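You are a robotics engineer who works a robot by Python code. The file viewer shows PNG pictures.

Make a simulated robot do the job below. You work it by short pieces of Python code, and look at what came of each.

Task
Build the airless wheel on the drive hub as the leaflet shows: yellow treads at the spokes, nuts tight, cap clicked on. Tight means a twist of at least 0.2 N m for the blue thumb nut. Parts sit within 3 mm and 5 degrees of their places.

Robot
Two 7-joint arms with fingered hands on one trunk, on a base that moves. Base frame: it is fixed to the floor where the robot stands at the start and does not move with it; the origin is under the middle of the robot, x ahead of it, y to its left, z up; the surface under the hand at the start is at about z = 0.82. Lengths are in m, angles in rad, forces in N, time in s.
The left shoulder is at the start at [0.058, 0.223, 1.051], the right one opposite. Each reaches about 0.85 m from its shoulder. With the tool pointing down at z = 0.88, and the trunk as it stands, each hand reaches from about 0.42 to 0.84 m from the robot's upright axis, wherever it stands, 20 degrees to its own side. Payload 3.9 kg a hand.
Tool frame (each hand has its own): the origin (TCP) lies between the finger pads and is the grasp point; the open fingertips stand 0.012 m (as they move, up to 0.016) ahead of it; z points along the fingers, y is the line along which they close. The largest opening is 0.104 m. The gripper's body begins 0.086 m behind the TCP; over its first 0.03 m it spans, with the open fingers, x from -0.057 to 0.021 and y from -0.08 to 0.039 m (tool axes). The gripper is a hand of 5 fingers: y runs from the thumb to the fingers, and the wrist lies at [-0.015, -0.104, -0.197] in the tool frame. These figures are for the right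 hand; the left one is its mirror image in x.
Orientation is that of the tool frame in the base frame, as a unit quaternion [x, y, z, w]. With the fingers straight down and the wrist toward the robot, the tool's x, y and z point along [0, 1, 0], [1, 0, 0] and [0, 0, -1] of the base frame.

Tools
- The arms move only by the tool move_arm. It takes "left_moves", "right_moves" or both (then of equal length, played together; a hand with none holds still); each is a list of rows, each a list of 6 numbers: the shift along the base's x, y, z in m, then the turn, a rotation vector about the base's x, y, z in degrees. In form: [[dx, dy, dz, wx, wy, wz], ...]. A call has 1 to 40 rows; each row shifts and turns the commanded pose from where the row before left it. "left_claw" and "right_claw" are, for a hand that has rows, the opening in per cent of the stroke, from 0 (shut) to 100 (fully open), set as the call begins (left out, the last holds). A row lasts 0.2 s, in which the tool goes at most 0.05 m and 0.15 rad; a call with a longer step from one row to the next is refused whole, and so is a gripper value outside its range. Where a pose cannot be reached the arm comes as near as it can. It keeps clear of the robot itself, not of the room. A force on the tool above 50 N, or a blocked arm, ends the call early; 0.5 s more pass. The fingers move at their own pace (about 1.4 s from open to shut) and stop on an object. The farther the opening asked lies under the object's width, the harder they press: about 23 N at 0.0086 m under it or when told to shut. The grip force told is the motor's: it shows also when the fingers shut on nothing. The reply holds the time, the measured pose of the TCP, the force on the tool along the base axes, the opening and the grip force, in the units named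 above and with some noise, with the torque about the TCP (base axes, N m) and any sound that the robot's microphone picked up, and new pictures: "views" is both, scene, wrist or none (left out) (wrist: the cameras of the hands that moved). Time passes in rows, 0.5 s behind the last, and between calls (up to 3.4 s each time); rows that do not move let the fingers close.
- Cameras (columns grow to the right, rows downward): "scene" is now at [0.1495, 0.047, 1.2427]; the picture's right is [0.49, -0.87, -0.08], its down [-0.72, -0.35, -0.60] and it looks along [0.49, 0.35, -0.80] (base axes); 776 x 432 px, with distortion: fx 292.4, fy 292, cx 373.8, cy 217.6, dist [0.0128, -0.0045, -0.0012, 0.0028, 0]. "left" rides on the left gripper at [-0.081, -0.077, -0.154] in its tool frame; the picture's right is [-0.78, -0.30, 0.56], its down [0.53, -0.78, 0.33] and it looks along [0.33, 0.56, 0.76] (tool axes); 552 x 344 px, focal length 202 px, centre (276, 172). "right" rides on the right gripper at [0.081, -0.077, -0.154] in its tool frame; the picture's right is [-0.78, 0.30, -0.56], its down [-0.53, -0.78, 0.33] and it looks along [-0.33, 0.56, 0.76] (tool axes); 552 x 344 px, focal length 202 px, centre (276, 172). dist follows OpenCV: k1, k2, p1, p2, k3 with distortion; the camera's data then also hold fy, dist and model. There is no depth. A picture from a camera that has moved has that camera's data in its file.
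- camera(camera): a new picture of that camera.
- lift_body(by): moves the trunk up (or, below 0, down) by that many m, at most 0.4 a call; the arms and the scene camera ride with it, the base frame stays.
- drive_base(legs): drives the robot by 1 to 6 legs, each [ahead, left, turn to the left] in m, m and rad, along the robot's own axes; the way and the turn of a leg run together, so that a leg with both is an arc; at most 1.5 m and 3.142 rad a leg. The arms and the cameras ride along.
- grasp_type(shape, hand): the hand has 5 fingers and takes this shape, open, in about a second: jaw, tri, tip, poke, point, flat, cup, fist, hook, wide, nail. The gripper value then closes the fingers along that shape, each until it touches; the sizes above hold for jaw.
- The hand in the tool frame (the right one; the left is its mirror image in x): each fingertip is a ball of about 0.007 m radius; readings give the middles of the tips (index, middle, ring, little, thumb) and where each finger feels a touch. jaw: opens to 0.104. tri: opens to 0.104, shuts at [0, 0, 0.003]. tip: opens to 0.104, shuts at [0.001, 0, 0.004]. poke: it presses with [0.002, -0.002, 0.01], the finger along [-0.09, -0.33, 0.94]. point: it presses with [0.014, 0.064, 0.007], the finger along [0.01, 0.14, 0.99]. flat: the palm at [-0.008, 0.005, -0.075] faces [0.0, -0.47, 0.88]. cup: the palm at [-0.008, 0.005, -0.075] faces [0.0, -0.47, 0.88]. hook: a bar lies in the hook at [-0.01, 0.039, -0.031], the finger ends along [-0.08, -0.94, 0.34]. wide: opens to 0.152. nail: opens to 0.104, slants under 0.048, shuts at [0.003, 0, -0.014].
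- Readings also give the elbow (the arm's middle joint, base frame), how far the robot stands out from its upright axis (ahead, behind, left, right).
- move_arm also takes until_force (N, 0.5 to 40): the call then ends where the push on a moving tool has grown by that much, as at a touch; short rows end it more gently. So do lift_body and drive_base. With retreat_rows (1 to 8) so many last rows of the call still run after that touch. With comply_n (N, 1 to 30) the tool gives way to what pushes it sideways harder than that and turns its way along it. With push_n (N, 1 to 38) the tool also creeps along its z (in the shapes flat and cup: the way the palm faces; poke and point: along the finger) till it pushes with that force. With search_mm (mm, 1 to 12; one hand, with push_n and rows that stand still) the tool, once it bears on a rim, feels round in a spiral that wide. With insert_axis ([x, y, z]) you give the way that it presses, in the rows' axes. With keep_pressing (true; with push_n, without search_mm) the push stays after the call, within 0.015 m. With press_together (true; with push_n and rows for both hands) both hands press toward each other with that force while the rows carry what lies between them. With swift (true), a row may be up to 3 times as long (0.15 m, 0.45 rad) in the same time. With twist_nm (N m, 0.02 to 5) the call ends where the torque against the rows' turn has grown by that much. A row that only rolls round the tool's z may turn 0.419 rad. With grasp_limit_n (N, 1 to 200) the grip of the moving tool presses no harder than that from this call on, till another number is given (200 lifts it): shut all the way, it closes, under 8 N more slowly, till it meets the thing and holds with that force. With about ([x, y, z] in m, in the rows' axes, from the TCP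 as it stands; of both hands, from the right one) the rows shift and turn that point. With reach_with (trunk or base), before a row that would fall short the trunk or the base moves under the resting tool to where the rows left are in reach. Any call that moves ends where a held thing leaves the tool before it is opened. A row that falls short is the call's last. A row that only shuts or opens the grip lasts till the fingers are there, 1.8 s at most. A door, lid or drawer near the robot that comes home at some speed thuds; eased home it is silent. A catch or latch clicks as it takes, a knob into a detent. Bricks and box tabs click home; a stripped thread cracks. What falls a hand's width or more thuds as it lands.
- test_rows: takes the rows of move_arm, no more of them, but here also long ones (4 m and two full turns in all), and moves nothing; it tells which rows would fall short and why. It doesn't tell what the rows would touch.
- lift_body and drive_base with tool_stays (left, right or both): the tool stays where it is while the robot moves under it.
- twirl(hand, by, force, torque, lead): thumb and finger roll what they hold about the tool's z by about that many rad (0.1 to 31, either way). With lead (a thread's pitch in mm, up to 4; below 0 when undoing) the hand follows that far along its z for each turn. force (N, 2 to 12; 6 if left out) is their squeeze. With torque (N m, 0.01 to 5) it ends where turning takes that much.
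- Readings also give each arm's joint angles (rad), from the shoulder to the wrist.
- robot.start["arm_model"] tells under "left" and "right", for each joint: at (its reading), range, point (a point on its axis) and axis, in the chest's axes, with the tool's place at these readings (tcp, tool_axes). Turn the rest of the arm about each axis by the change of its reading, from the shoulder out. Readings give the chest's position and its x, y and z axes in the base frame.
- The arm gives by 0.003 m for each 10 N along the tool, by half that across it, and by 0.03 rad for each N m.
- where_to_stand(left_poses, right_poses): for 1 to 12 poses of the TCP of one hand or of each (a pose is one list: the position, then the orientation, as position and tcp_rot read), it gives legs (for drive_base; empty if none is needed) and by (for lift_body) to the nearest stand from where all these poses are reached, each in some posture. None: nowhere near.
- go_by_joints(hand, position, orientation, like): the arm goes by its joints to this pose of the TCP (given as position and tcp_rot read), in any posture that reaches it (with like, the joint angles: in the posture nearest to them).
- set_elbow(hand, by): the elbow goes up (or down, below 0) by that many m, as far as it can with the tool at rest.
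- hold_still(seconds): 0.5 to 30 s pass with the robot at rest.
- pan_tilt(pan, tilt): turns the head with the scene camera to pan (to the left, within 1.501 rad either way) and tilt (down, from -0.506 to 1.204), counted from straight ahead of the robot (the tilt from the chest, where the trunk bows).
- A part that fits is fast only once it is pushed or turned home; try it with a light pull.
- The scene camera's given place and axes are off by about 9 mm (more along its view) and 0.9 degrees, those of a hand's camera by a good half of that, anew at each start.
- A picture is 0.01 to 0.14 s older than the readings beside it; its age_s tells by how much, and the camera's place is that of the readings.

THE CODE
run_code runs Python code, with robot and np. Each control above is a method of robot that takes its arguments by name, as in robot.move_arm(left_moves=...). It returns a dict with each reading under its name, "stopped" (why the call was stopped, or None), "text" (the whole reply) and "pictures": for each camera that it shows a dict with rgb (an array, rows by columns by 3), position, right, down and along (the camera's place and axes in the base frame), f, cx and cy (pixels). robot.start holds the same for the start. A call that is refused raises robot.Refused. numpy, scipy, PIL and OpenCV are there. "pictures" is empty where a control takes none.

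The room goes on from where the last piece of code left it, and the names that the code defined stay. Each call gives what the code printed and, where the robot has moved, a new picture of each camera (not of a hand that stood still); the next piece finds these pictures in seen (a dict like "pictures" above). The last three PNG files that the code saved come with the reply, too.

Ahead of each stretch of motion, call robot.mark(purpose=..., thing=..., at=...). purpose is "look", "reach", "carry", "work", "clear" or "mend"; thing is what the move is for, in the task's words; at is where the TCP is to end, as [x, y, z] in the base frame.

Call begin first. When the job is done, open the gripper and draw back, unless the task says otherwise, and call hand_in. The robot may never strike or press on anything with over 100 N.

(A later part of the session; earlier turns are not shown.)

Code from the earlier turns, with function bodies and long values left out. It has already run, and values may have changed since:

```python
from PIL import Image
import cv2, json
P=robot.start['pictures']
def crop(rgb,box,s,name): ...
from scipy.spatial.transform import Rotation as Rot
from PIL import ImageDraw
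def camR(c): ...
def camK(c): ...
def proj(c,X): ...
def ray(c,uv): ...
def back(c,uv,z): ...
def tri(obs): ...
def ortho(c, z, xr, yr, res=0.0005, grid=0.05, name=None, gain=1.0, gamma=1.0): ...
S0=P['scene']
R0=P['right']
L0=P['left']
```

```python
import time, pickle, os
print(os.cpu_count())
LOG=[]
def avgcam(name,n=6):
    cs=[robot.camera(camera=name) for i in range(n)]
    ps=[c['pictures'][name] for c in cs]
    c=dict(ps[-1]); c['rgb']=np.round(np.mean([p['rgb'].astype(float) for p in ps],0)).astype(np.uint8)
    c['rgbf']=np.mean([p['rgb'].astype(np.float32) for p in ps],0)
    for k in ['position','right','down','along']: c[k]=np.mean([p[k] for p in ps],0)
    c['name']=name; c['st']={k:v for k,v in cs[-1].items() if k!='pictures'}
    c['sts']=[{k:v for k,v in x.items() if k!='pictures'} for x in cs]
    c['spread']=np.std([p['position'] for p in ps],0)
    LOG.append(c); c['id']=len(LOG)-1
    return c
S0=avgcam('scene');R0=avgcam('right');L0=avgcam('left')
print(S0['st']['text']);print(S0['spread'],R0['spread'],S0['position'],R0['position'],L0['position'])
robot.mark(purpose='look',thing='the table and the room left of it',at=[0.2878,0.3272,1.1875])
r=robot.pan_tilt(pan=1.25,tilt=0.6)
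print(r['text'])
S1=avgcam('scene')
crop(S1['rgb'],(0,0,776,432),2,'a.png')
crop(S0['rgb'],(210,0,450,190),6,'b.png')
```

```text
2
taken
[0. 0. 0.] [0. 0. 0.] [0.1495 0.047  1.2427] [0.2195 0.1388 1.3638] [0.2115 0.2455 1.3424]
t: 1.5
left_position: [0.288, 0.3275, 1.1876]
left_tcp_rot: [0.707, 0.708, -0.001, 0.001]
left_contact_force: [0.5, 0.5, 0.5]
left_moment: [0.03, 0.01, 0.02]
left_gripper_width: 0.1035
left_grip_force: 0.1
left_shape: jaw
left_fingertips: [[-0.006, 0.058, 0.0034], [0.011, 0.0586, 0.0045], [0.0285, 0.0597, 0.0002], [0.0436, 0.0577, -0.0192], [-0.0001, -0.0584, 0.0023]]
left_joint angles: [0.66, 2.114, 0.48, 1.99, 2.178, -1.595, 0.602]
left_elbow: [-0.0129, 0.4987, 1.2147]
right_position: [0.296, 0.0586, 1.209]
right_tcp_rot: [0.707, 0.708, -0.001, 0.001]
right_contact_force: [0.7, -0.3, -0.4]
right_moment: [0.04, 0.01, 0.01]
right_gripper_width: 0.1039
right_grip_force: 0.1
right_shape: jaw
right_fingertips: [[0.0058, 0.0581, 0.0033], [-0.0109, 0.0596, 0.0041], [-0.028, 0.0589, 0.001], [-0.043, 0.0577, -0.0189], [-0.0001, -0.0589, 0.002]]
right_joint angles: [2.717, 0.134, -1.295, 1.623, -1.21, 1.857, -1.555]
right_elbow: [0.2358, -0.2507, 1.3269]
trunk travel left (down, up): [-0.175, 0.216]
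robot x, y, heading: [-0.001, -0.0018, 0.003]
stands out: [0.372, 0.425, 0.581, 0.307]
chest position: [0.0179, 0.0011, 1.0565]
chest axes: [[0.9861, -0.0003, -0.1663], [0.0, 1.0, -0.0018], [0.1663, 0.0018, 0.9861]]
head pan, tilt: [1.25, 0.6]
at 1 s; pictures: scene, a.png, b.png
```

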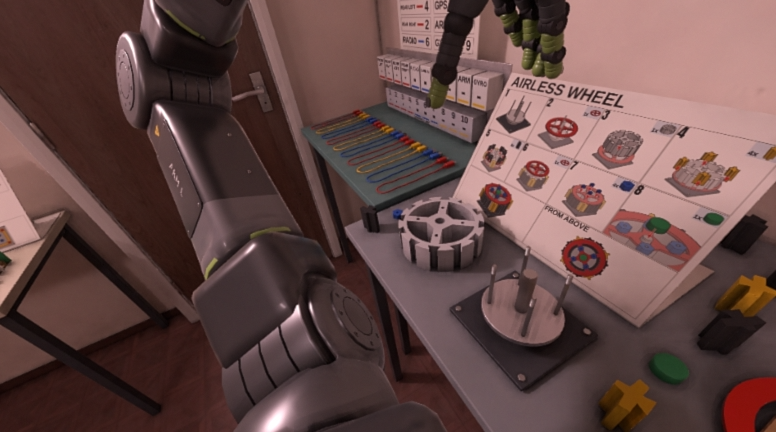

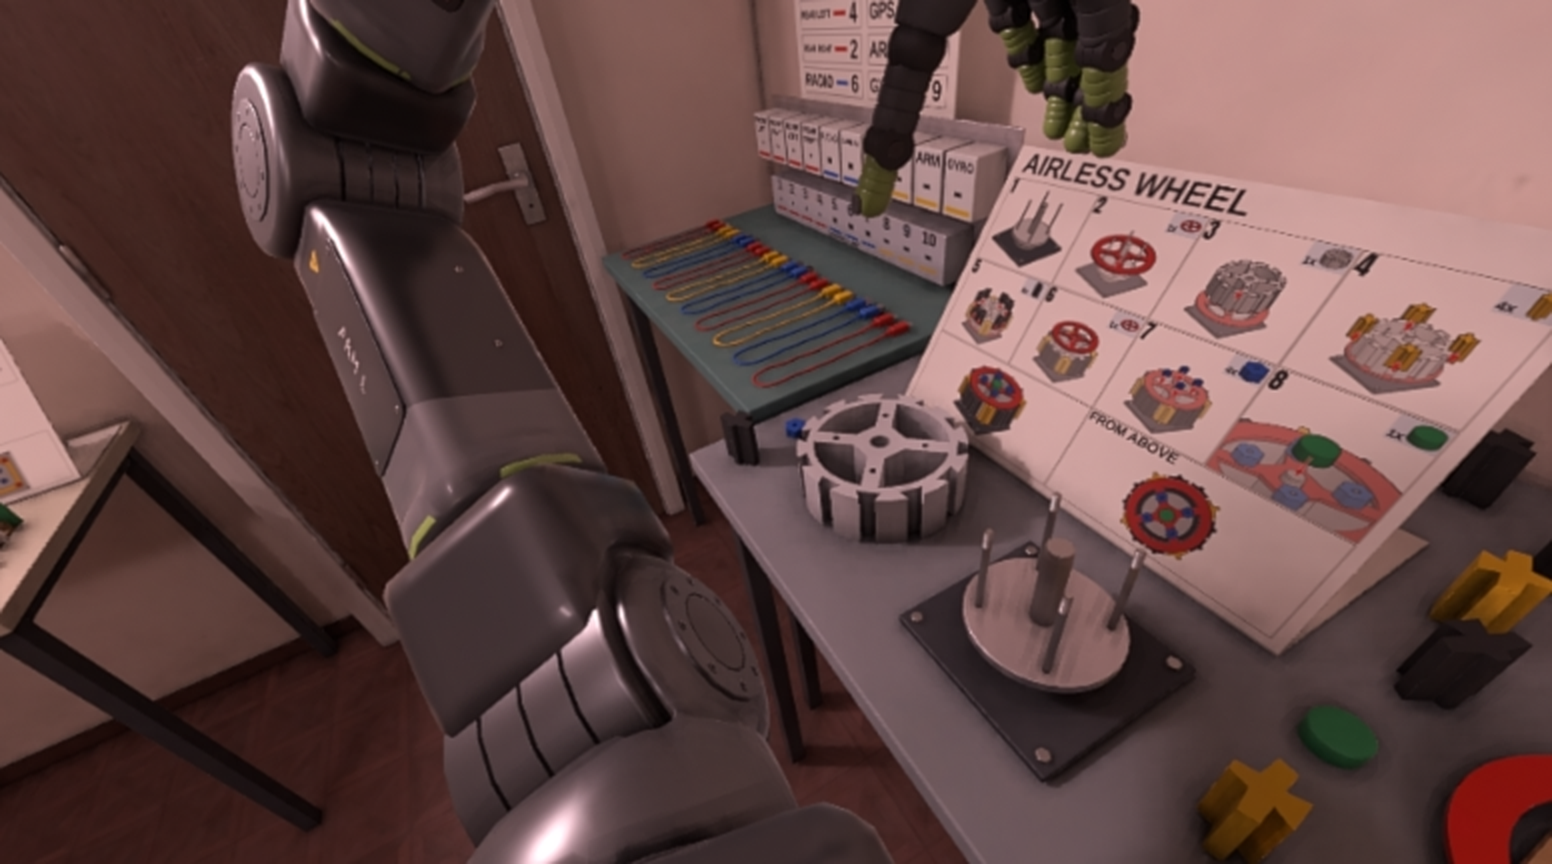

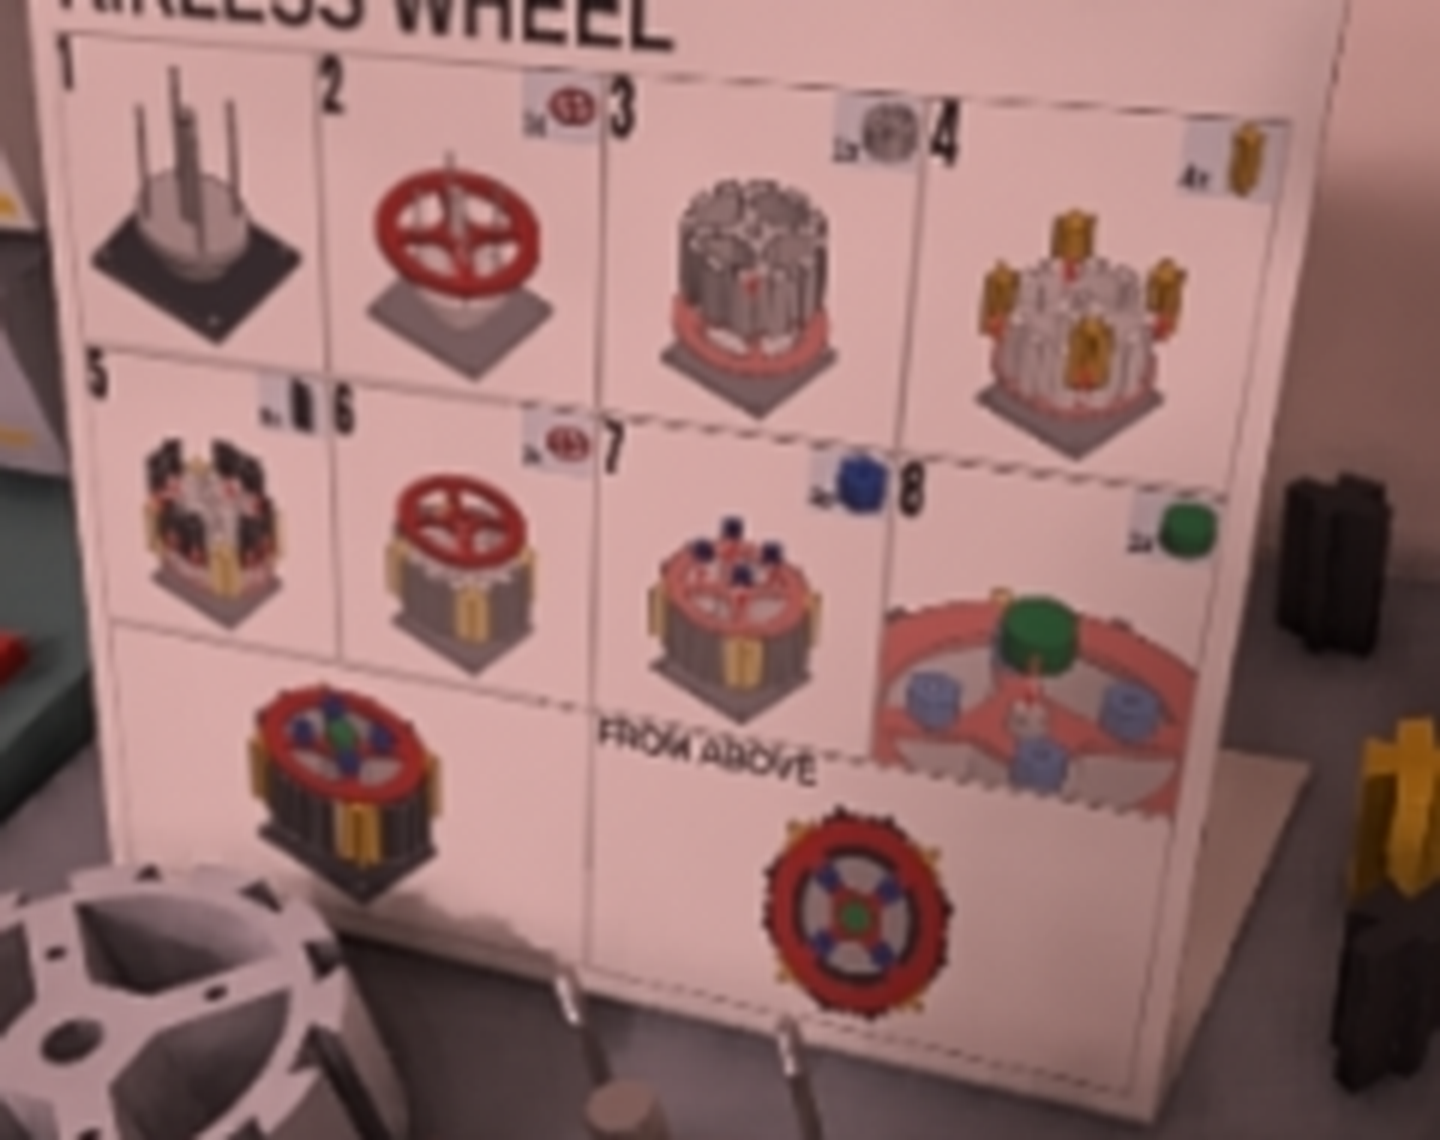

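```python
a=robot.camera(camera='scene')['pictures']['scene'];b=robot.camera(camera='scene')['pictures']['scene']
print(np.std(a['rgb'].astype(float)-b['rgb']),a['age_s'],b['age_s'])
def zoom(c,box,s,name=None,gain=1.0,gamma=1.0,ticks=10,pts=None,lines=None):
    # pixel centres at integer coordinates
    x0,y0,x1,y1=box
    W=int((x1-x0)*s);H=int((y1-y0)*s)
    U,V=np.meshgrid(x0+np.arange(W)/s,y0+np.arange(H)/s)
    src=c.get('rgbf',c['rgb']).astype(np.float32)
    im=cv2.remap(src,U.astype(np.float32),V.astype(np.float32),cv2.INTER_CUBIC)
    im=(np.clip(im/255.*gain,0,1)**gamma*255).astype(np.uint8)
    I=Image.fromarray(im);d=ImageDraw.Draw(I,'RGBA')
    if ticks:
        for x in range(int(np.ceil(x0/ticks)*ticks),int(x1),ticks):
            d.line([(x-x0)*s,0,(x-x0)*s,8],fill=(0,255,255,255));d.text(((x-x0)*s+2,8),str(x),fill=(0,255,255,255))
        for y in range(int(np.ceil(y0/ticks)*ticks),int(y1),ticks):
            d.line([0,(y-y0)*s,8,(y-y0)*s],fill=(0,255,255,255));d.text((10,(y-y0)*s-5),str(y),fill=(0,255,255,255))
    if pts is not None:
        for p in np.asarray(pts).reshape(-1,2):
            u,v=(p[0]-x0)*s,(p[1]-y0)*s; d.ellipse([u-1.5,v-1.5,u+1.5,v+1.5],fill=(0,255,0,255))
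    if lines is not None:
        for L in lines:
            d.line([((p[0]-x0)*s,(p[1]-y0)*s) for p in L],fill=(0,255,0,200))
    if name:I.save(name)
    return I
def sheet(ims,name,cols=None):
    cols=cols or len(ims); w=max(i.width for i in ims);h=max(i.height for i in ims)
    rows=(len(ims)+cols-1)//cols
    I=Image.new('RGB',(w*cols,h*rows))
    for k,i in enumerate(ims): I.paste(i,((k%cols)*w,(k//cols)*h))
    I.save(name)
ims=[ortho(c,0.905,(0.22,0.4),(-0.1,0.2),0.0004,0.02,None,2.0,0.7) for c in (S0,S1,R0,L0)]
sheet(ims,'a.png',2)
zoom(S1,(380,170,620,400),6,'b.png',1.3,0.8)
```

```text
1.0997132430837615 0.078 0.078
at 1 s; pictures: a.png, b.png
```

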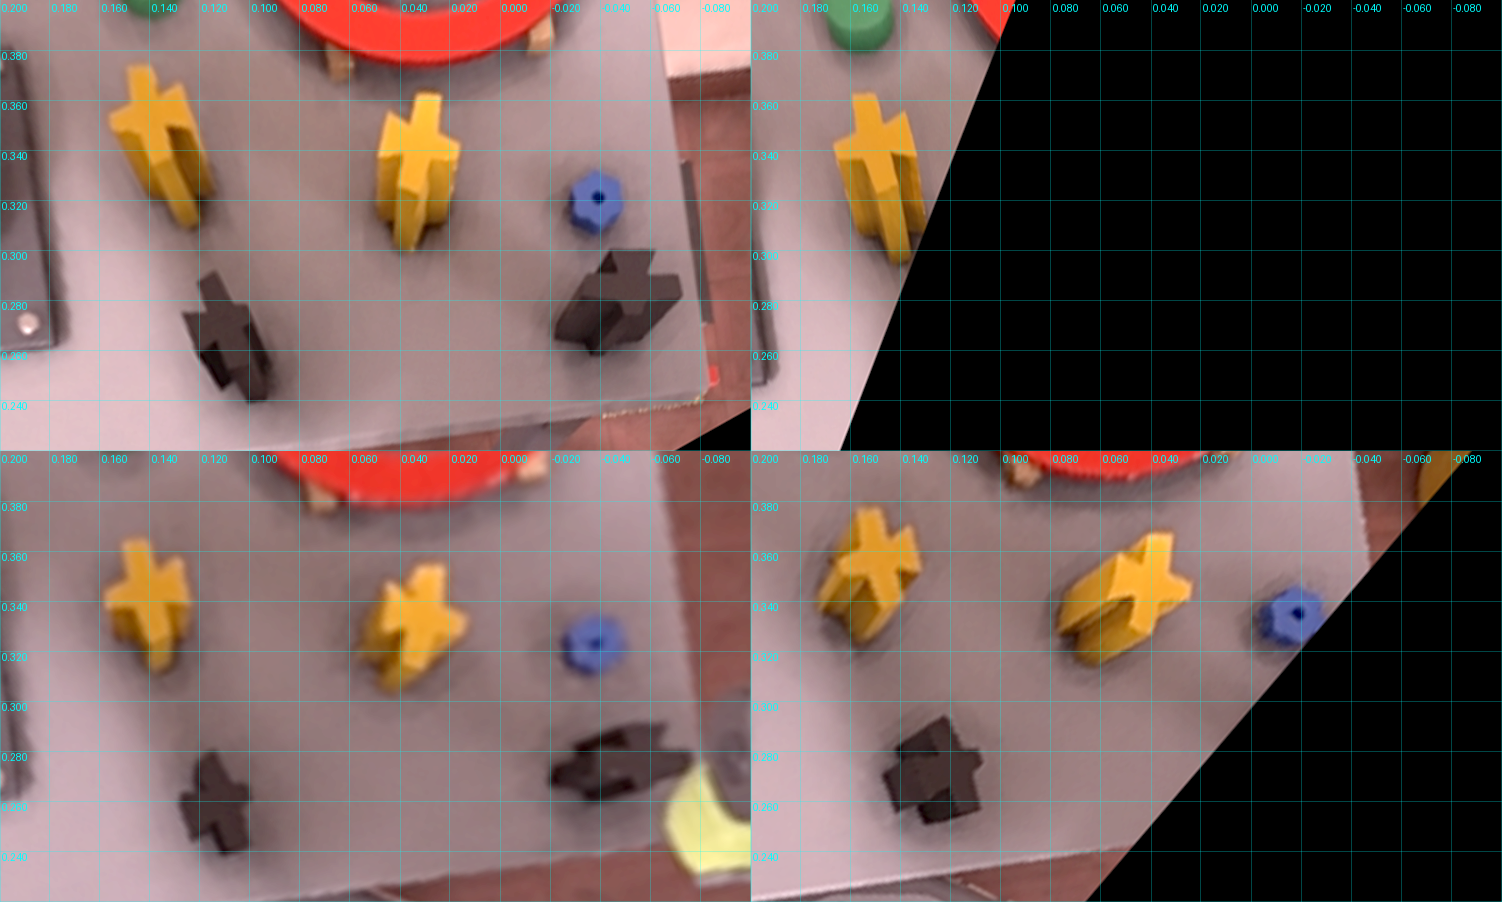

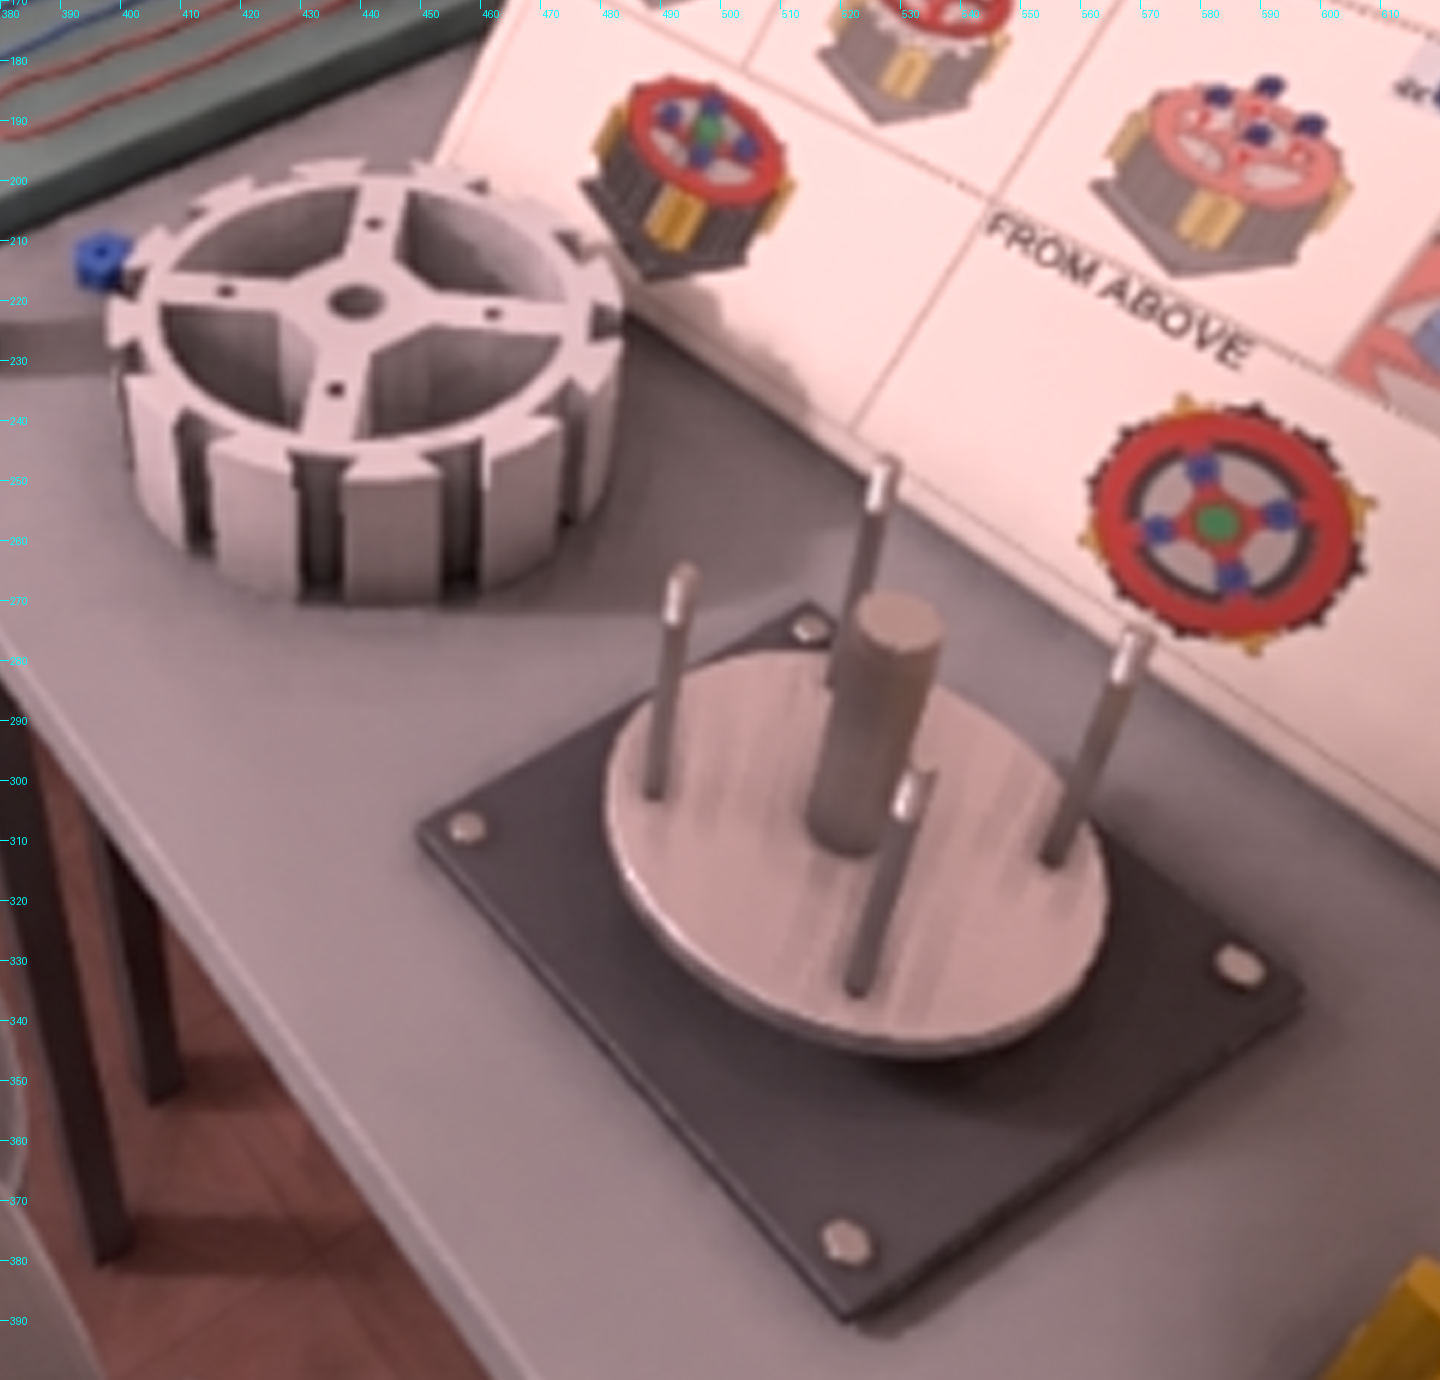

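```python
def blob(c,uv,r,mode='dark',it=3):
    src=c.get('rgbf',c['rgb']).astype(np.float32)
    if mode in('dark','bright'): g=src.mean(2)
    elif mode=='red': g=src[...,0]-0.5*(src[...,1]+src[...,2])
    elif mode=='green': g=src[...,1]-0.5*(src[...,0]+src[...,2])
    elif mode=='blue': g=src[...,2]-0.5*(src[...,0]+src[...,1])
    if mode in('dark','red'): g=-g
    uv=np.array(uv,float)
    o=np.arange(-r,r+1e-6,0.25);dx,dy=np.meshgrid(o,o);rr=np.hypot(dx,dy)
    for i in range(it):
        p=cv2.remap(g,(uv[0]+dx).astype(np.float32),(uv[1]+dy).astype(np.float32),cv2.INTER_LINEAR)
        bg=np.median(p[(rr>0.85*r)&(rr<=r)]);pk=p[rr<0.6*r].max()
        w=np.clip((p-bg)/(pk-bg)-0.3,0,0.4)*(rr<=r)
        uv=uv+np.array([(w*dx).sum(),(w*dy).sum()])/w.sum()
    return uv
OBS={}
def add(n,c,uv,r=None,mode='dark',w=1.0):
    u=blob(c,uv,r,mode) if r else np.array(uv,float)
    OBS.setdefault(n,{})[c['id']]=(u,w)
    return u
# hub screws
add('sA',S0,(277.7,244.6),4.5,'bright');add('sB',S0,(345.2,267.2),5,'bright');add('sC',S0,(374,207),4.5,'bright')
add('sA',S1,(457.8,308),5,'bright');add('sB',S1,(521,377),6,'bright');add('sC',S1,(586.6,330.8),6,'bright')
add('sA',R0,(29,194),5.5,'bright');add('sB',R0,(110.5,217),5,'bright');add('sC',R0,(142.6,165.6),4,'bright')
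add('sA',L0,(361.6,247.6),3.5,'bright');add('sB',L0,(411.3,215),4,'bright');add('sC',L0,(370.2,173),3.5,'bright')
add('sD',S1,(515,274.6),4,'bright');add('sD',L0,(330.3,203.8),3,'bright')
# core holes
for n,a_,b_ in [('c0',(221.6,173),(439.3,220.2)),('c1',(219,158.4),(442.2,207)),('c2',(245.4,165),(462,222.2)),('c3',(224.4,189.2),(436,234.7)),('c4',(196.8,181.4),(417.7,218.5))]:
    r_=7 if n=='c0' else 3
    add(n,S0,a_,r_);add(n,S1,b_,r_)
add('c2',L0,(289.3,233.3),2.5)
# discs
for n,a_,b_,c_ in [('d0',(507,209),(234,180),(429.8,96)),('d1',(490.6,191.4),(227.6,166.2),(407.4,99.4)),('d2',(529,199.8),(246,175.4),(430.2,80.6)),('d3',(525.6,228.8),(239.4,195.2),(454.6,92.6)),('d4',(484.8,219),(220.6,186),(428.8,112.4))]:
    big=n=='d0'
    add(n,S0,a_,8 if big else 3.5,'red');add(n,R0,b_,5.5 if big else 2.5,'red',w=1 if big else 0.4);add(n,L0,c_,7 if big else 3,'red')
add('e0',S0,(519.8,131.8),7,'red');add('e0',R0,(251.4,127),4,'red');add('e0',L0,(368.8,63),5,'red')
add('lg',S0,(352.2,152),3.5,'green');add('lg',S1,(582.8,257.2),5,'green');add('lg',R0,(127,114),3.5,'green');add('lg',L0,(321.4,164.8),2.5,'green')
add('lc',S0,(407.7,88),7,'green');add('lc',S1,(713.5,218),14,'green');add('lc',R0,(187,88),6,'green');add('lc',L0,(319,106),5.5,'green')
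add('ln',S0,(353.3,80.2),7,'blue');add('ln',S1,(626.5,185.5),10,'blue');add('ln',R0,(138.5,59.3),6.5,'blue');add('ln',L0,(287.7,135),5,'blue')
add('n1',S0,(543,315),3.5);add('n1',R0,(237.8,244.3),2.2);add('n1',L0,(540.8,113.4),4)
add('n2',S1,(396.7,212),2);add('n2',L0,(264.6,287.2),2)
def showobs(c,box,s,name):
    pts=[o[c['id']][0] for o in OBS.values() if c['id'] in o]
    return zoom(c,box,s,name,1.3,0.8,50,pts)
showobs(S0,(150,60,600,340),3.5,'a.png');showobs(R0,(0,40,290,270),5,'b.png');showobs(L0,(240,40,552,300),5,'c.png')
```

```text
at 1 s; pictures: a.png, b.png, c.png
```

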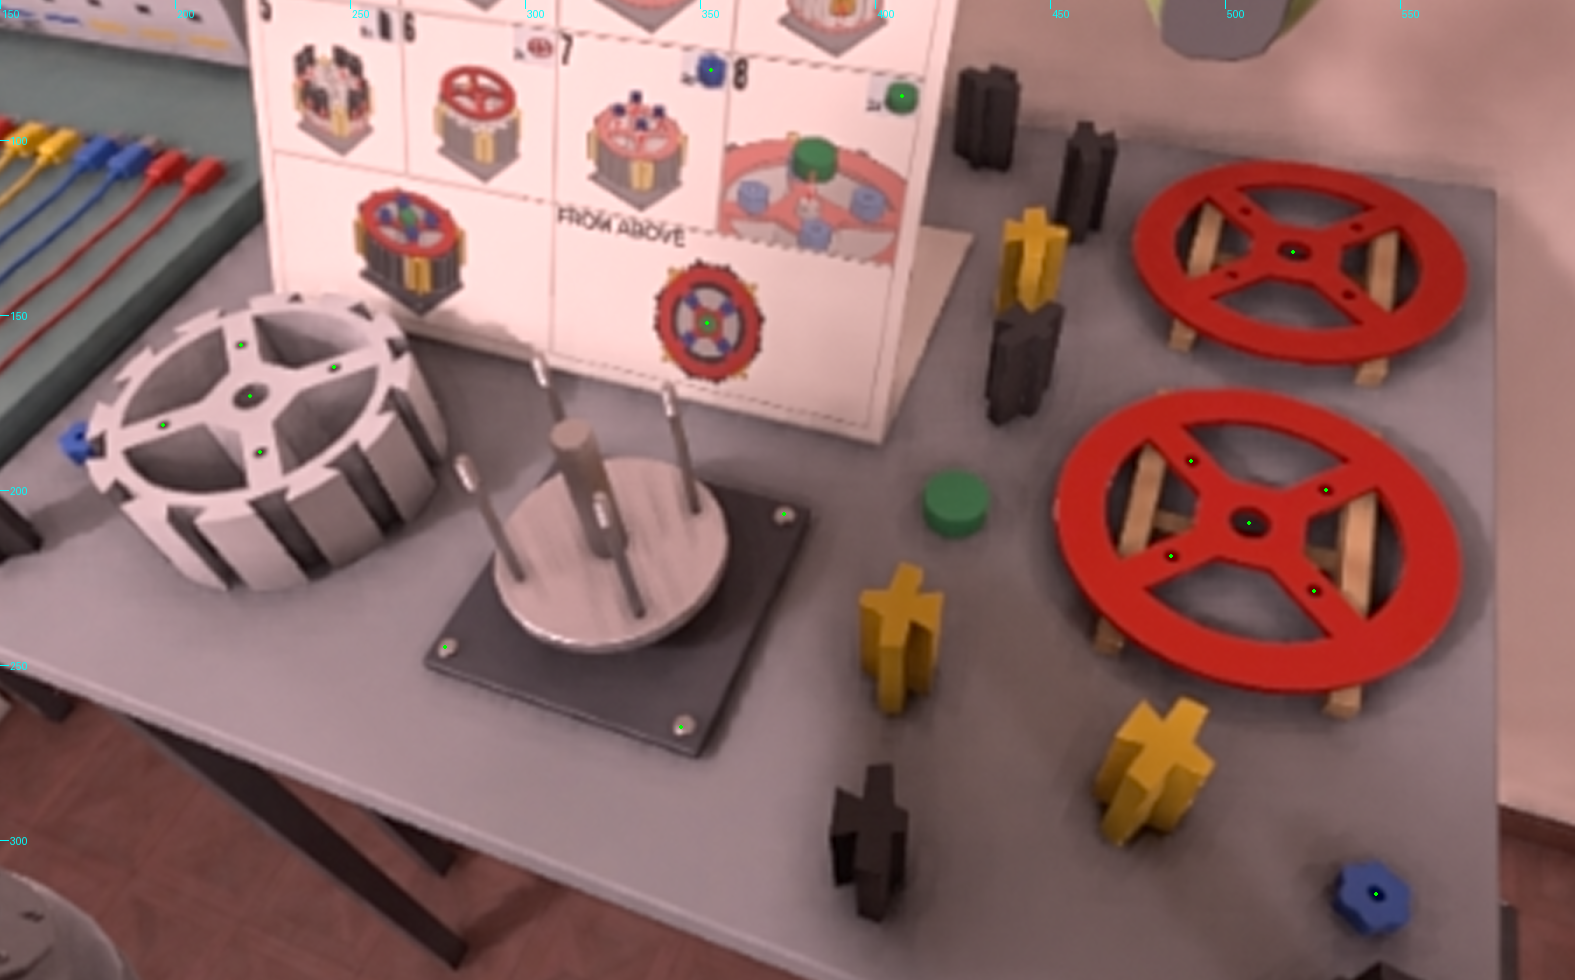

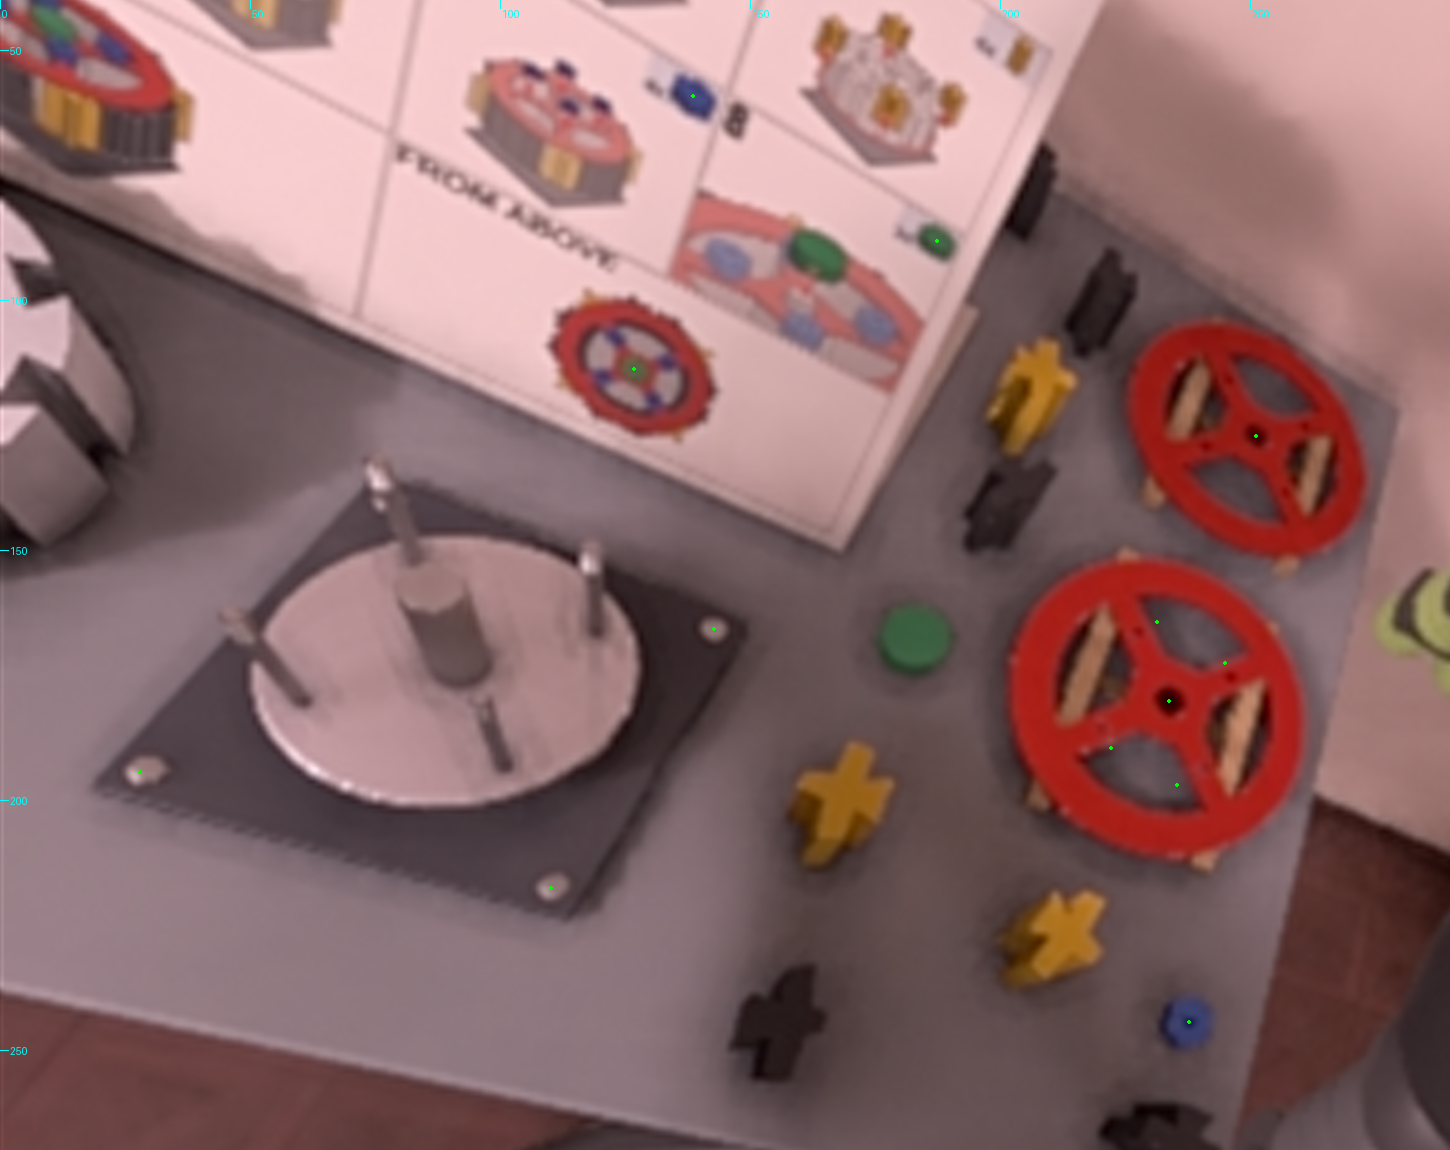

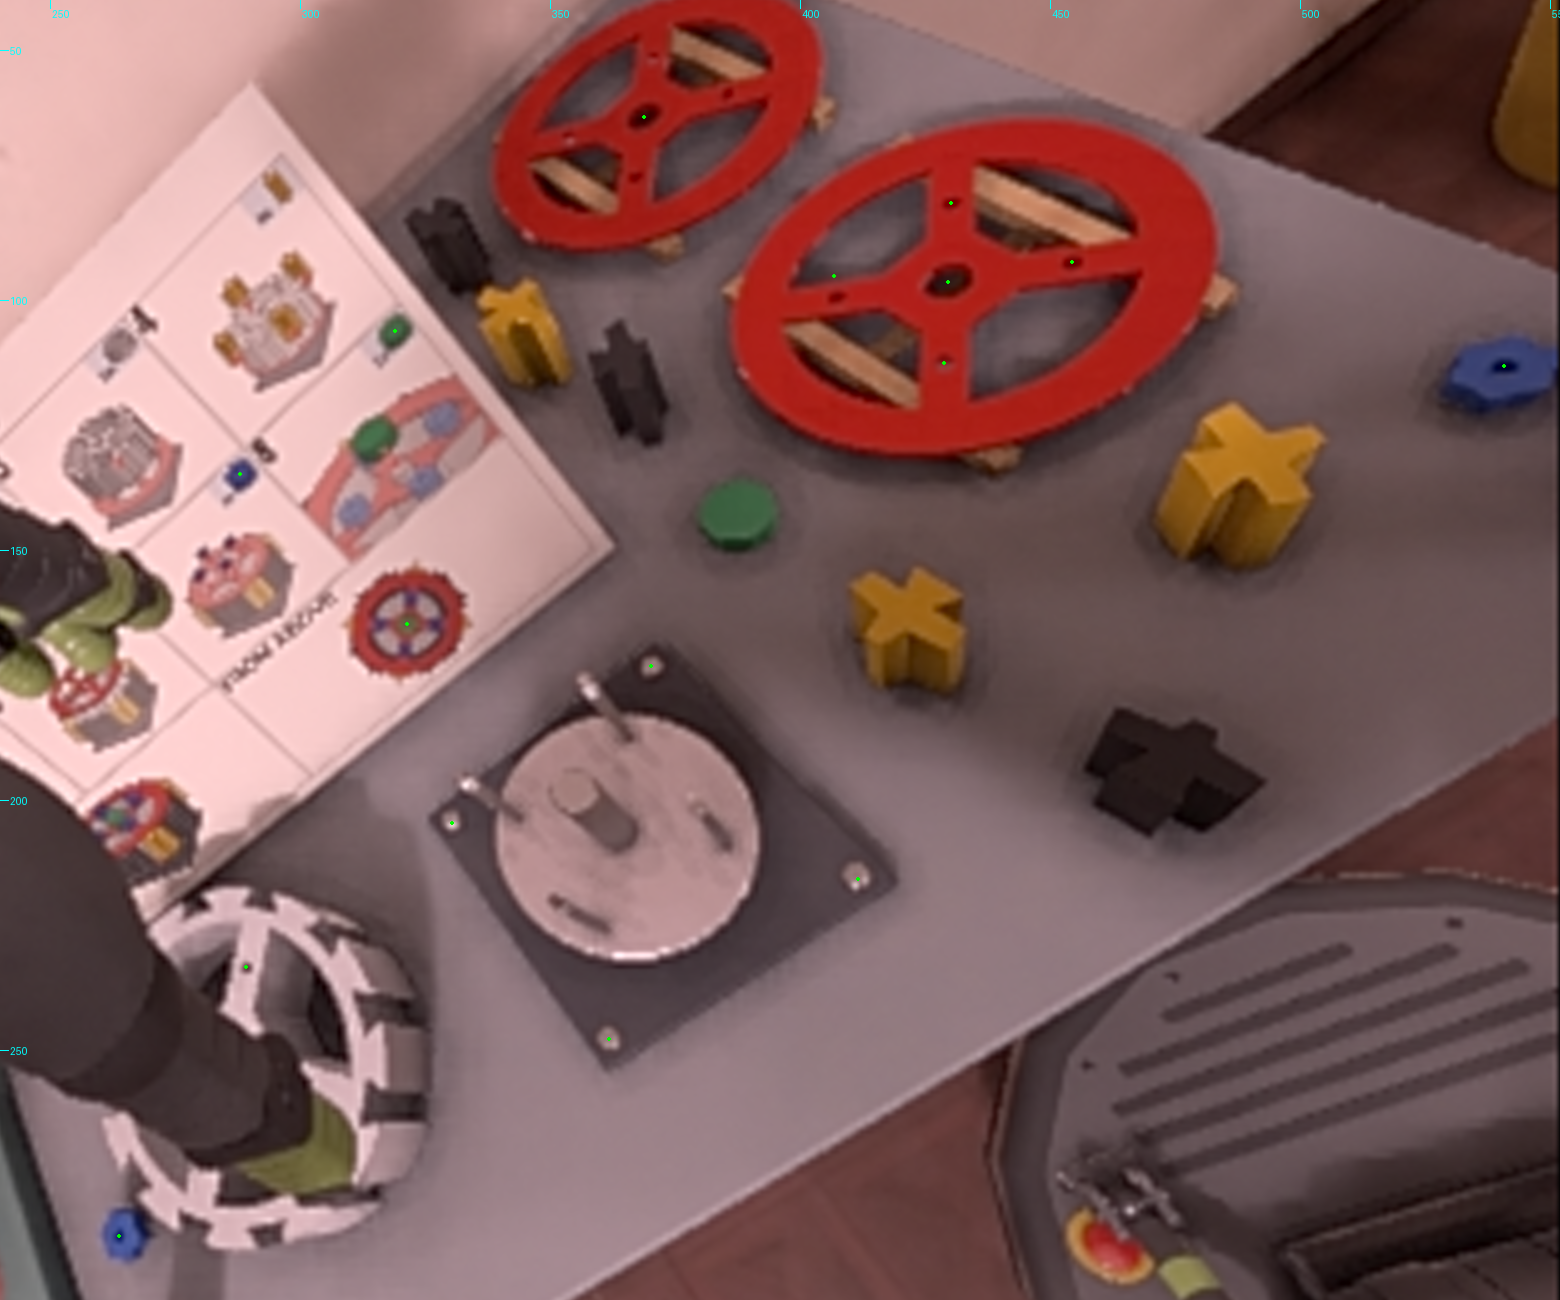

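```python
from scipy.optimize import least_squares
for n in ['d1','d2','d3','d4']: OBS[n].pop(R0['id'])
add('d1',L0,(407.3,99.4));add('sA',R0,(29,194));add('sB',L0,(411.3,215.1));add('sB',S0,(345.4,267.1));add('sA',S0,(277.8,244.8))
# leaflet corners
add('lBR',S0,(401.5,186));add('lBR',S1,(639.2,327));add('lBR',R0,(168.4,150));add('lBR',L0,(362.8,149.3))
add('lTR',R0,(220.8,38));add('lTR',L0,(290.3,56.5))
CAL={'scene':np.zeros(6),'left':np.zeros(6),'right':np.zeros(6)}
def cal(c,d=None):
    d=CAL[c['name']] if d is None else d
    R=camR(c); o=dict(c)
    o['position']=c['position']+R.T@d[:3]
    R2=Rot.from_rotvec(d[3:]).as_matrix().T@R
    o['right'],o['down'],o['along']=R2
    return o
PRI={'scene':np.r_[0.005,0.005,0.008,[np.radians(0.6)]*3],'left':np.r_[0.003,0.003,0.005,[np.radians(0.35)]*3],'right':np.r_[0.003,0.003,0.005,[np.radians(0.35)]*3]}
CN=['scene','left','right']
def BA(sig=0.3,verbose=True):
    names=[n for n,o in OBS.items() if len(o)>=2]
    X0=np.array([tri([(cal(LOG[i]),u) for i,(u,w) in OBS[n].items()])[0] for n in names])
    by={}
    for k,n in enumerate(names):
        for i,(u,w) in OBS[n].items(): by.setdefault(i,[]).append((k,u,w))
    def f(p):
        D={n:p[6*j:6*j+6] for j,n in enumerate(CN)};X=p[18:].reshape(-1,3)
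        r=[D[n]/PRI[n] for n in CN]
        for i,l in by.items():
            c=cal(LOG[i],D[LOG[i]['name']])
            r.append(((proj(c,X[[a[0] for a in l]])-np.array([a[1] for a in l]))*np.array([a[2] for a in l])[:,None]/sig).ravel())
        return np.concatenate(r)
    s=least_squares(f,np.r_[np.concatenate([CAL[n] for n in CN]),X0.ravel()],loss='soft_l1',f_scale=2,x_scale=0.001)
    cov=np.linalg.inv(s.jac.T@s.jac);sd=np.sqrt(np.diag(cov))
    for j,n in enumerate(CN):
        CAL[n]=s.x[6*j:6*j+6];print(n,CAL[n][:3]*1000,np.degrees(CAL[n][3:]),'sd',sd[6*j:6*j+3]*1000)
    X=s.x[18:].reshape(-1,3);PT={}
    for k,n in enumerate(names):
        PT[n]=X[k]
        if verbose:print(n,X[k],np.round(sd[18+3*k:21+3*k]*1000,1),{i:tuple(np.round(proj(cal(LOG[i]),X[k])-u,1).tolist()) for i,(u,w) in OBS[n].items()})
    return PT
PT=BA()
```

```text
scene [-0.4418  7.9938 -7.7332] [-0.7745  0.3176 -0.3534] sd [1.2738 2.3819 2.6141]
left [ 0.0657  2.9347 -7.8623] [-0.1509  0.1622  0.1548] sd [2.595  2.2851 3.0116]
right [ 1.9793 -2.2949  5.6436] [0.2664 0.1192 0.0886] sd [2.412  2.5252 2.2517]
sA [0.2675 0.339  0.8234] [2.9 4.4 8.3] {0: (-0.1, 0.1), 3: (0.2, 0.1), 1: (-0.2, 0.0), 2: (-0.1, -0.2)}
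sB [0.2858 0.2122 0.8235] [2.9 2.9 8.4] {0: (-0.3, -0.0), 3: (-0.0, 0.1), 1: (0.2, -0.2), 2: (0.0, -0.0)}
sC [0.4136 0.2305 0.8231] [4.8 3.3 8.6] {0: (0.1, -0.1), 3: (-0.0, 0.0), 1: (-0.1, -0.1), 2: (0.1, 0.1)}
sD [0.3943 0.3587 0.8199] [4.8 4.9 8.9] {3: (-0.0, 0.0), 2: (0.0, -0.0)}
c0 [0.3252 0.5068 0.8709] [4.9 8.9 9.2] {0: (-0.0, 0.0), 3: (0.0, -0.0)}
c1 [0.3527 0.5435 0.8706] [5.5 9.8 9.3] {0: (-0.0, 0.1), 3: (0.0, -0.1)}
c2 [0.3613 0.479  0.8713] [4.5 6.5 8. ] {0: (0.0, 0.4), 3: (0.2, -0.4), 2: (-0.0, 0.1)}
c3 [0.2987 0.4709 0.8707] [4.3 8.1 9. ] {0: (-0.0, 0.0), 3: (0.0, -0.0)}
c4 [0.2925 0.5411 0.8672] [ 4.9 11.2 10.1] {0: (0.0, -0.9), 3: (-0.3, 1.0)}
d0 [0.5066 0.0197 0.827 ] [6.2 2.6 9. ] {0: (0.0, -0.0), 1: (0.1, 0.1), 2: (-0.0, 0.0)}
d1 [0.5337 0.056  0.828 ] [6.7 2.6 9. ] {0: (0.1, -0.1), 2: (0.0, 0.1)}
d2 [ 0.5434 -0.0076  0.8273] [6.9 2.9 9.2] {0: (0.0, -0.0), 2: (0.0, 0.0)}
d3 [ 0.4797 -0.0167  0.8276] [5.9 2.7 9.1] {0: (0.0, -0.0), 2: (0.0, 0.1)}
d4 [0.4704 0.0468 0.8278] [5.7 2.4 8.9] {0: (-0.0, 0.0), 2: (-0.0, -0.1)}
e0 [0.7206 0.051  0.8266] [10.   3.3  9.4] {0: (-0.0, 0.0), 1: (0.1, -0.0), 2: (0.0, 0.0)}
lg [0.4916 0.3214 0.8568] [6.1 4.5 8.3] {0: (0.0, 0.0), 3: (0.0, 0.0), 1: (-0.1, -0.1), 2: (0.1, 0.0)}
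lc [0.5689 0.2408 0.9674] [6.9 3.5 6.7] {0: (-0.1, 0.0), 3: (0.0, 0.0), 1: (0.1, 0.0), 2: (-0.0, 0.1)}
ln [0.5541 0.3409 0.9678] [7.  4.7 6.8] {0: (-0.0, 0.0), 3: (0.1, -0.0), 1: (-0.0, -0.1), 2: (0.1, 0.1)}
n1 [ 0.3488 -0.0697  0.8267] [4.  2.9 9.4] {0: (-0.0, -0.0), 1: (0.1, -0.0), 2: (0.0, 0.1)}
n2 [0.2773 0.6321 0.8268] [3.9 9.1 9.2] {3: (-0.0, -0.0), 2: (0.0, -0.0)}
lBR [0.4862 0.2098 0.8169] [5.9 3.2 8.9] {0: (0.3, 0.0), 3: (-0.3, -0.2), 1: (0.1, 0.0), 2: (0.1, -0.2)}
lTR [0.6312 0.232  1.0798] [9.  3.4 6.2] {1: (-0.2, 0.3), 2: (-0.3, -0.2)}
at 1 s; pictures: none, as the robot has not moved
```

```python
AM=robot.start['arm_model']
def rotm(ax,a):
    x,y,z=ax;K=np.array([[0,-z,y],[z,0,-x],[-y,x,0]]);return np.eye(3)+np.sin(a)*K+(1-np.cos(a))*K@K
AMD={}
for h in('left','right'):
    m=AM[h];ax=np.array(m['axis']);ax/=np.linalg.norm(ax,axis=1,keepdims=True)
    T=np.array(m['tool_axes']).T;u,s,vt=np.linalg.svd(T)
    AMD[h]=dict(at=np.array(m['at']),ax=ax,pt=np.array(m['point']),tcp=np.array(m['tcp']),T=u@vt,rng=np.array(m['range']))
def fk(h,q,chest):
    m=AMD[h];R=chest[1].copy();t=chest[0].copy();pts=[];axs=[]
    for i in range(7):
        pts.append(R@m['pt'][i]+t);axs.append(R@m['ax'][i])
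        Ri=rotm(m['ax'][i],q[i]-m['at'][i]);ti=m['pt'][i]-Ri@m['pt'][i]
        t=R@ti+t;R=R@Ri
    return R@m['tcp']+t,R@m['T'],np.array(pts),np.array(axs)
def chest_of(st): return np.array(st['chest position']),np.array(st['chest axes']).T
def ik(h,p,R,chest,q0,it=80,center=0.0):
    m=AMD[h];q=np.array(q0,float);lo=m['rng'][:,0]+0.03;hi=m['rng'][:,1]-0.03
    for k in range(it):
        P_,R_,pts,axs=fk(h,q,chest)
        e=np.r_[p-P_,0.25*cv2.Rodrigues(R@R_.T)[0].ravel()]
        if np.linalg.norm(e)<2e-4 and (center==0 or k>25):break
        J=np.vstack([np.cross(axs,P_-pts).T,0.25*axs.T])
        free=np.ones(7,bool)
        for _ in range(2):
            Jf=J*free;Ji=Jf.T@np.linalg.inv(Jf@Jf.T+2e-4*np.eye(6));dq=Ji@e
            if center and k<25:
                g=-((2*q-lo-hi)/(hi-lo))**3*center*free; dq+=g-Ji@(Jf@g)
            free=~(((q<=lo+1e-6)&(dq<0))|((q>=hi-1e-6)&(dq>0)))
        dq*=min(1,0.3/np.abs(dq).max()) if np.abs(dq).max()>0 else 1
        q=np.clip(q+dq,lo,hi)
    return q,np.linalg.norm(e)
RD=np.array([[0,1,0],[1,0,0],[0,0,-1.]]).T
def Rz(d): return Rot.from_euler('z',d,degrees=True).as_matrix()
def Rdown(yaw,pitch=0,roll=0):
    # yaw: heading of tool y (thumb->fingers); pitch>0 leans the fingers forward (wrist lower)
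    return Rz(yaw)@RD@Rot.from_euler('x',-pitch,degrees=True).as_matrix()@Rot.from_euler('y',roll,degrees=True).as_matrix()
st=S1['st'];ch0=chest_of(st)
for h in('left','right'):
    p,R,pts,axs=fk(h,st[h+'_joint angles'],ch0);print(p,st[h+'_position']);print(pts, st[h+'_elbow'])
def chest_at(bx,by,hd,dz=0):
    R=Rz(hd);return np.array([bx,by,0])+R@ch0[0]+[0,0,dz],R@ch0[1]
rng=np.random.default_rng(0)
def iks(h,p,R,chest,n=14):
    m=AMD[h];out=[]
    for i in range(n):
        q,e=ik(h,np.array(p,float),R,chest,rng.uniform(m['rng'][:,0],m['rng'][:,1]),60,0.3)
        if e<1e-3 and not any(np.abs(q-o).max()<0.5 for o in out):out.append(q)
    return out
t0=time.time()
for yaw in range(-90,181,30):
    ch=chest_at(0,0,0,0.1)
    for q in iks('right',[0.5,0,0.92],Rdown(yaw),ch,10): print(yaw,np.round(q,2),np.round(fk('right',q,ch)[2][3],2))
print(time.time()-t0)
```

```text
Traceback (most recent call last):
  File "code8", line 39, in <module>
    st=S1['st'];ch0=chest_of(st)
                    ~~~~~~~~^^^^
  File "code8", line 17, in chest_of
    def chest_of(st): return np.array(st['chest position']),np.array(st['chest axes']).T
                                      ~~^^^^^^^^^^^^^^^^^^
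KeyError: 'chest position'
at 1 s; pictures: none, as the robot has not moved
```

```python
print(S1['st'])
ST=r
st=r;ch0=chest_of(st)
for h in('left','right'):
    p,R,pts,axs=fk(h,st[h+'_joint angles'],ch0);print(p,st[h+'_position']);print(pts, st[h+'_elbow'])
def chest_at(bx,by,hd,dz=0):
    R=Rz(hd);return np.array([bx,by,0])+R@ch0[0]+[0,0,dz],R@ch0[1]
rng=np.random.default_rng(0)
def iks(h,p,R,chest,n=14):
    m=AMD[h];out=[]
    for i in range(n):
        q,e=ik(h,np.array(p,float),R,chest,rng.uniform(m['rng'][:,0],m['rng'][:,1]),60,0.3)
        if e<1e-3 and not any(np.abs(q-o).max()<0.5 for o in out):out.append(q)
    return out
t0=time.time()
for yaw in range(-90,181,30):
    ch=chest_at(0,0,0,0.1)
    for q in iks('right',[0.5,0,0.92],Rdown(yaw),ch,10): print(yaw,np.round(q,2),np.round(fk('right',q,ch)[2][3],2))
print(time.time()-t0)
```

```text
{'stopped': None, 'text': 'taken', 'taken': ''}
[0.2887 0.3252 1.1884] [0.288, 0.3275, 1.1876]
[[ 0.0576  0.1527  1.0504]
 [ 0.0576  0.2222  1.0504]
 [ 0.0335  0.3063  1.0952]
 [-0.0106  0.4979  1.215 ]
 [ 0.052   0.4567  1.2795]
 [ 0.1841  0.3403  1.3856]
 [ 0.2173  0.3403  1.3417]] [-0.0129, 0.4987, 1.2147]
[0.2957 0.0548 1.2096] [0.296, 0.0586, 1.209]
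[[ 0.0576 -0.1544  1.0504]
 [ 0.0576 -0.2239  1.0504]
 [ 0.1119 -0.237   1.1313]
 [ 0.2356 -0.2485  1.3251]
 [ 0.2288 -0.1574  1.3626]
 [ 0.1913  0.0398  1.4068]
 [ 0.2243  0.0398  1.3629]] [0.2358, -0.2507, 1.3269]
-90 [ 1.95 -0.13 -1.99  1.22 -1.41  1.85 -0.32] [ 0.37 -0.16  1.21]
-60 [ 1.86  0.01 -1.82  1.51  1.33 -1.86  2.5 ] [ 0.38 -0.21  1.18]
-60 [ 2.26 -0.21 -2.32  1.51 -1.3   1.37 -0.65] [ 0.34 -0.14  1.3 ]
-30 [ 2.51 -0.31 -2.54  1.75 -1.37  0.83 -0.89] [ 0.29 -0.11  1.35]
-30 [ 2.    0.11 -1.96  1.75 -1.92  1.54 -0.95] [ 0.38 -0.24  1.23]
0 [ 1.19  0.24 -1.08  1.9   0.47 -1.85  1.18] [ 0.34 -0.28  0.99]
0 [ 1.76  0.34 -1.7   1.9   0.9  -1.46  1.64] [ 0.37 -0.31  1.16]
30 [ 1.8   0.48 -1.75  1.92 -2.15  1.06 -2.03] [ 0.36 -0.36  1.17]
30 [ 1.55  0.49 -1.45  1.92  0.9  -1.25  0.96] [ 0.35 -0.36  1.1 ]
60 [ 1.73  0.55 -1.66  1.8  -1.77  0.85 -2.87] [ 0.35 -0.38  1.15]
60 [ 1.25  0.45 -1.04  1.8   1.12 -1.29  0.11] [ 0.33 -0.35  1.02]
60 [ 0.92  0.14 -0.55  1.8  -2.35  1.68  2.97] [ 0.29 -0.26  0.92]
60 [ 1.93  0.51 -1.92  1.8   1.49 -0.66  0.31] [ 0.35 -0.37  1.2 ]
90 [ 1.33  0.42 -1.09  1.57  1.53 -1.31 -0.56] [ 0.34 -0.34  1.04]
90 [ 1.83  0.48 -1.8   1.57 -1.1   0.84  2.46] [ 0.36 -0.36  1.17]
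120 [ 1.43  0.3  -1.15  1.29  1.78 -1.53 -1.15] [ 0.36 -0.3   1.06]
120 [ 1.67  0.35 -1.56  1.29 -1.02  1.3   1.89] [ 0.37 -0.32  1.13]
150 [ 1.53  0.13 -1.27  1.    1.89 -1.8  -1.68] [ 0.38 -0.25  1.09]
150 [ 1.7   0.15 -1.62  1.   -0.94  1.63  1.37] [ 0.38 -0.25  1.14]
180 [ 1.73 -0.04 -1.7   0.78 -1.    1.91  0.88] [ 0.38 -0.19  1.14]
180 [ 1.66 -0.04 -1.52  0.78  1.97 -1.98 -2.22] [ 0.38 -0.19  1.13]
4.954554319381714
at 1 s; pictures: none, as the robot has not moved
```

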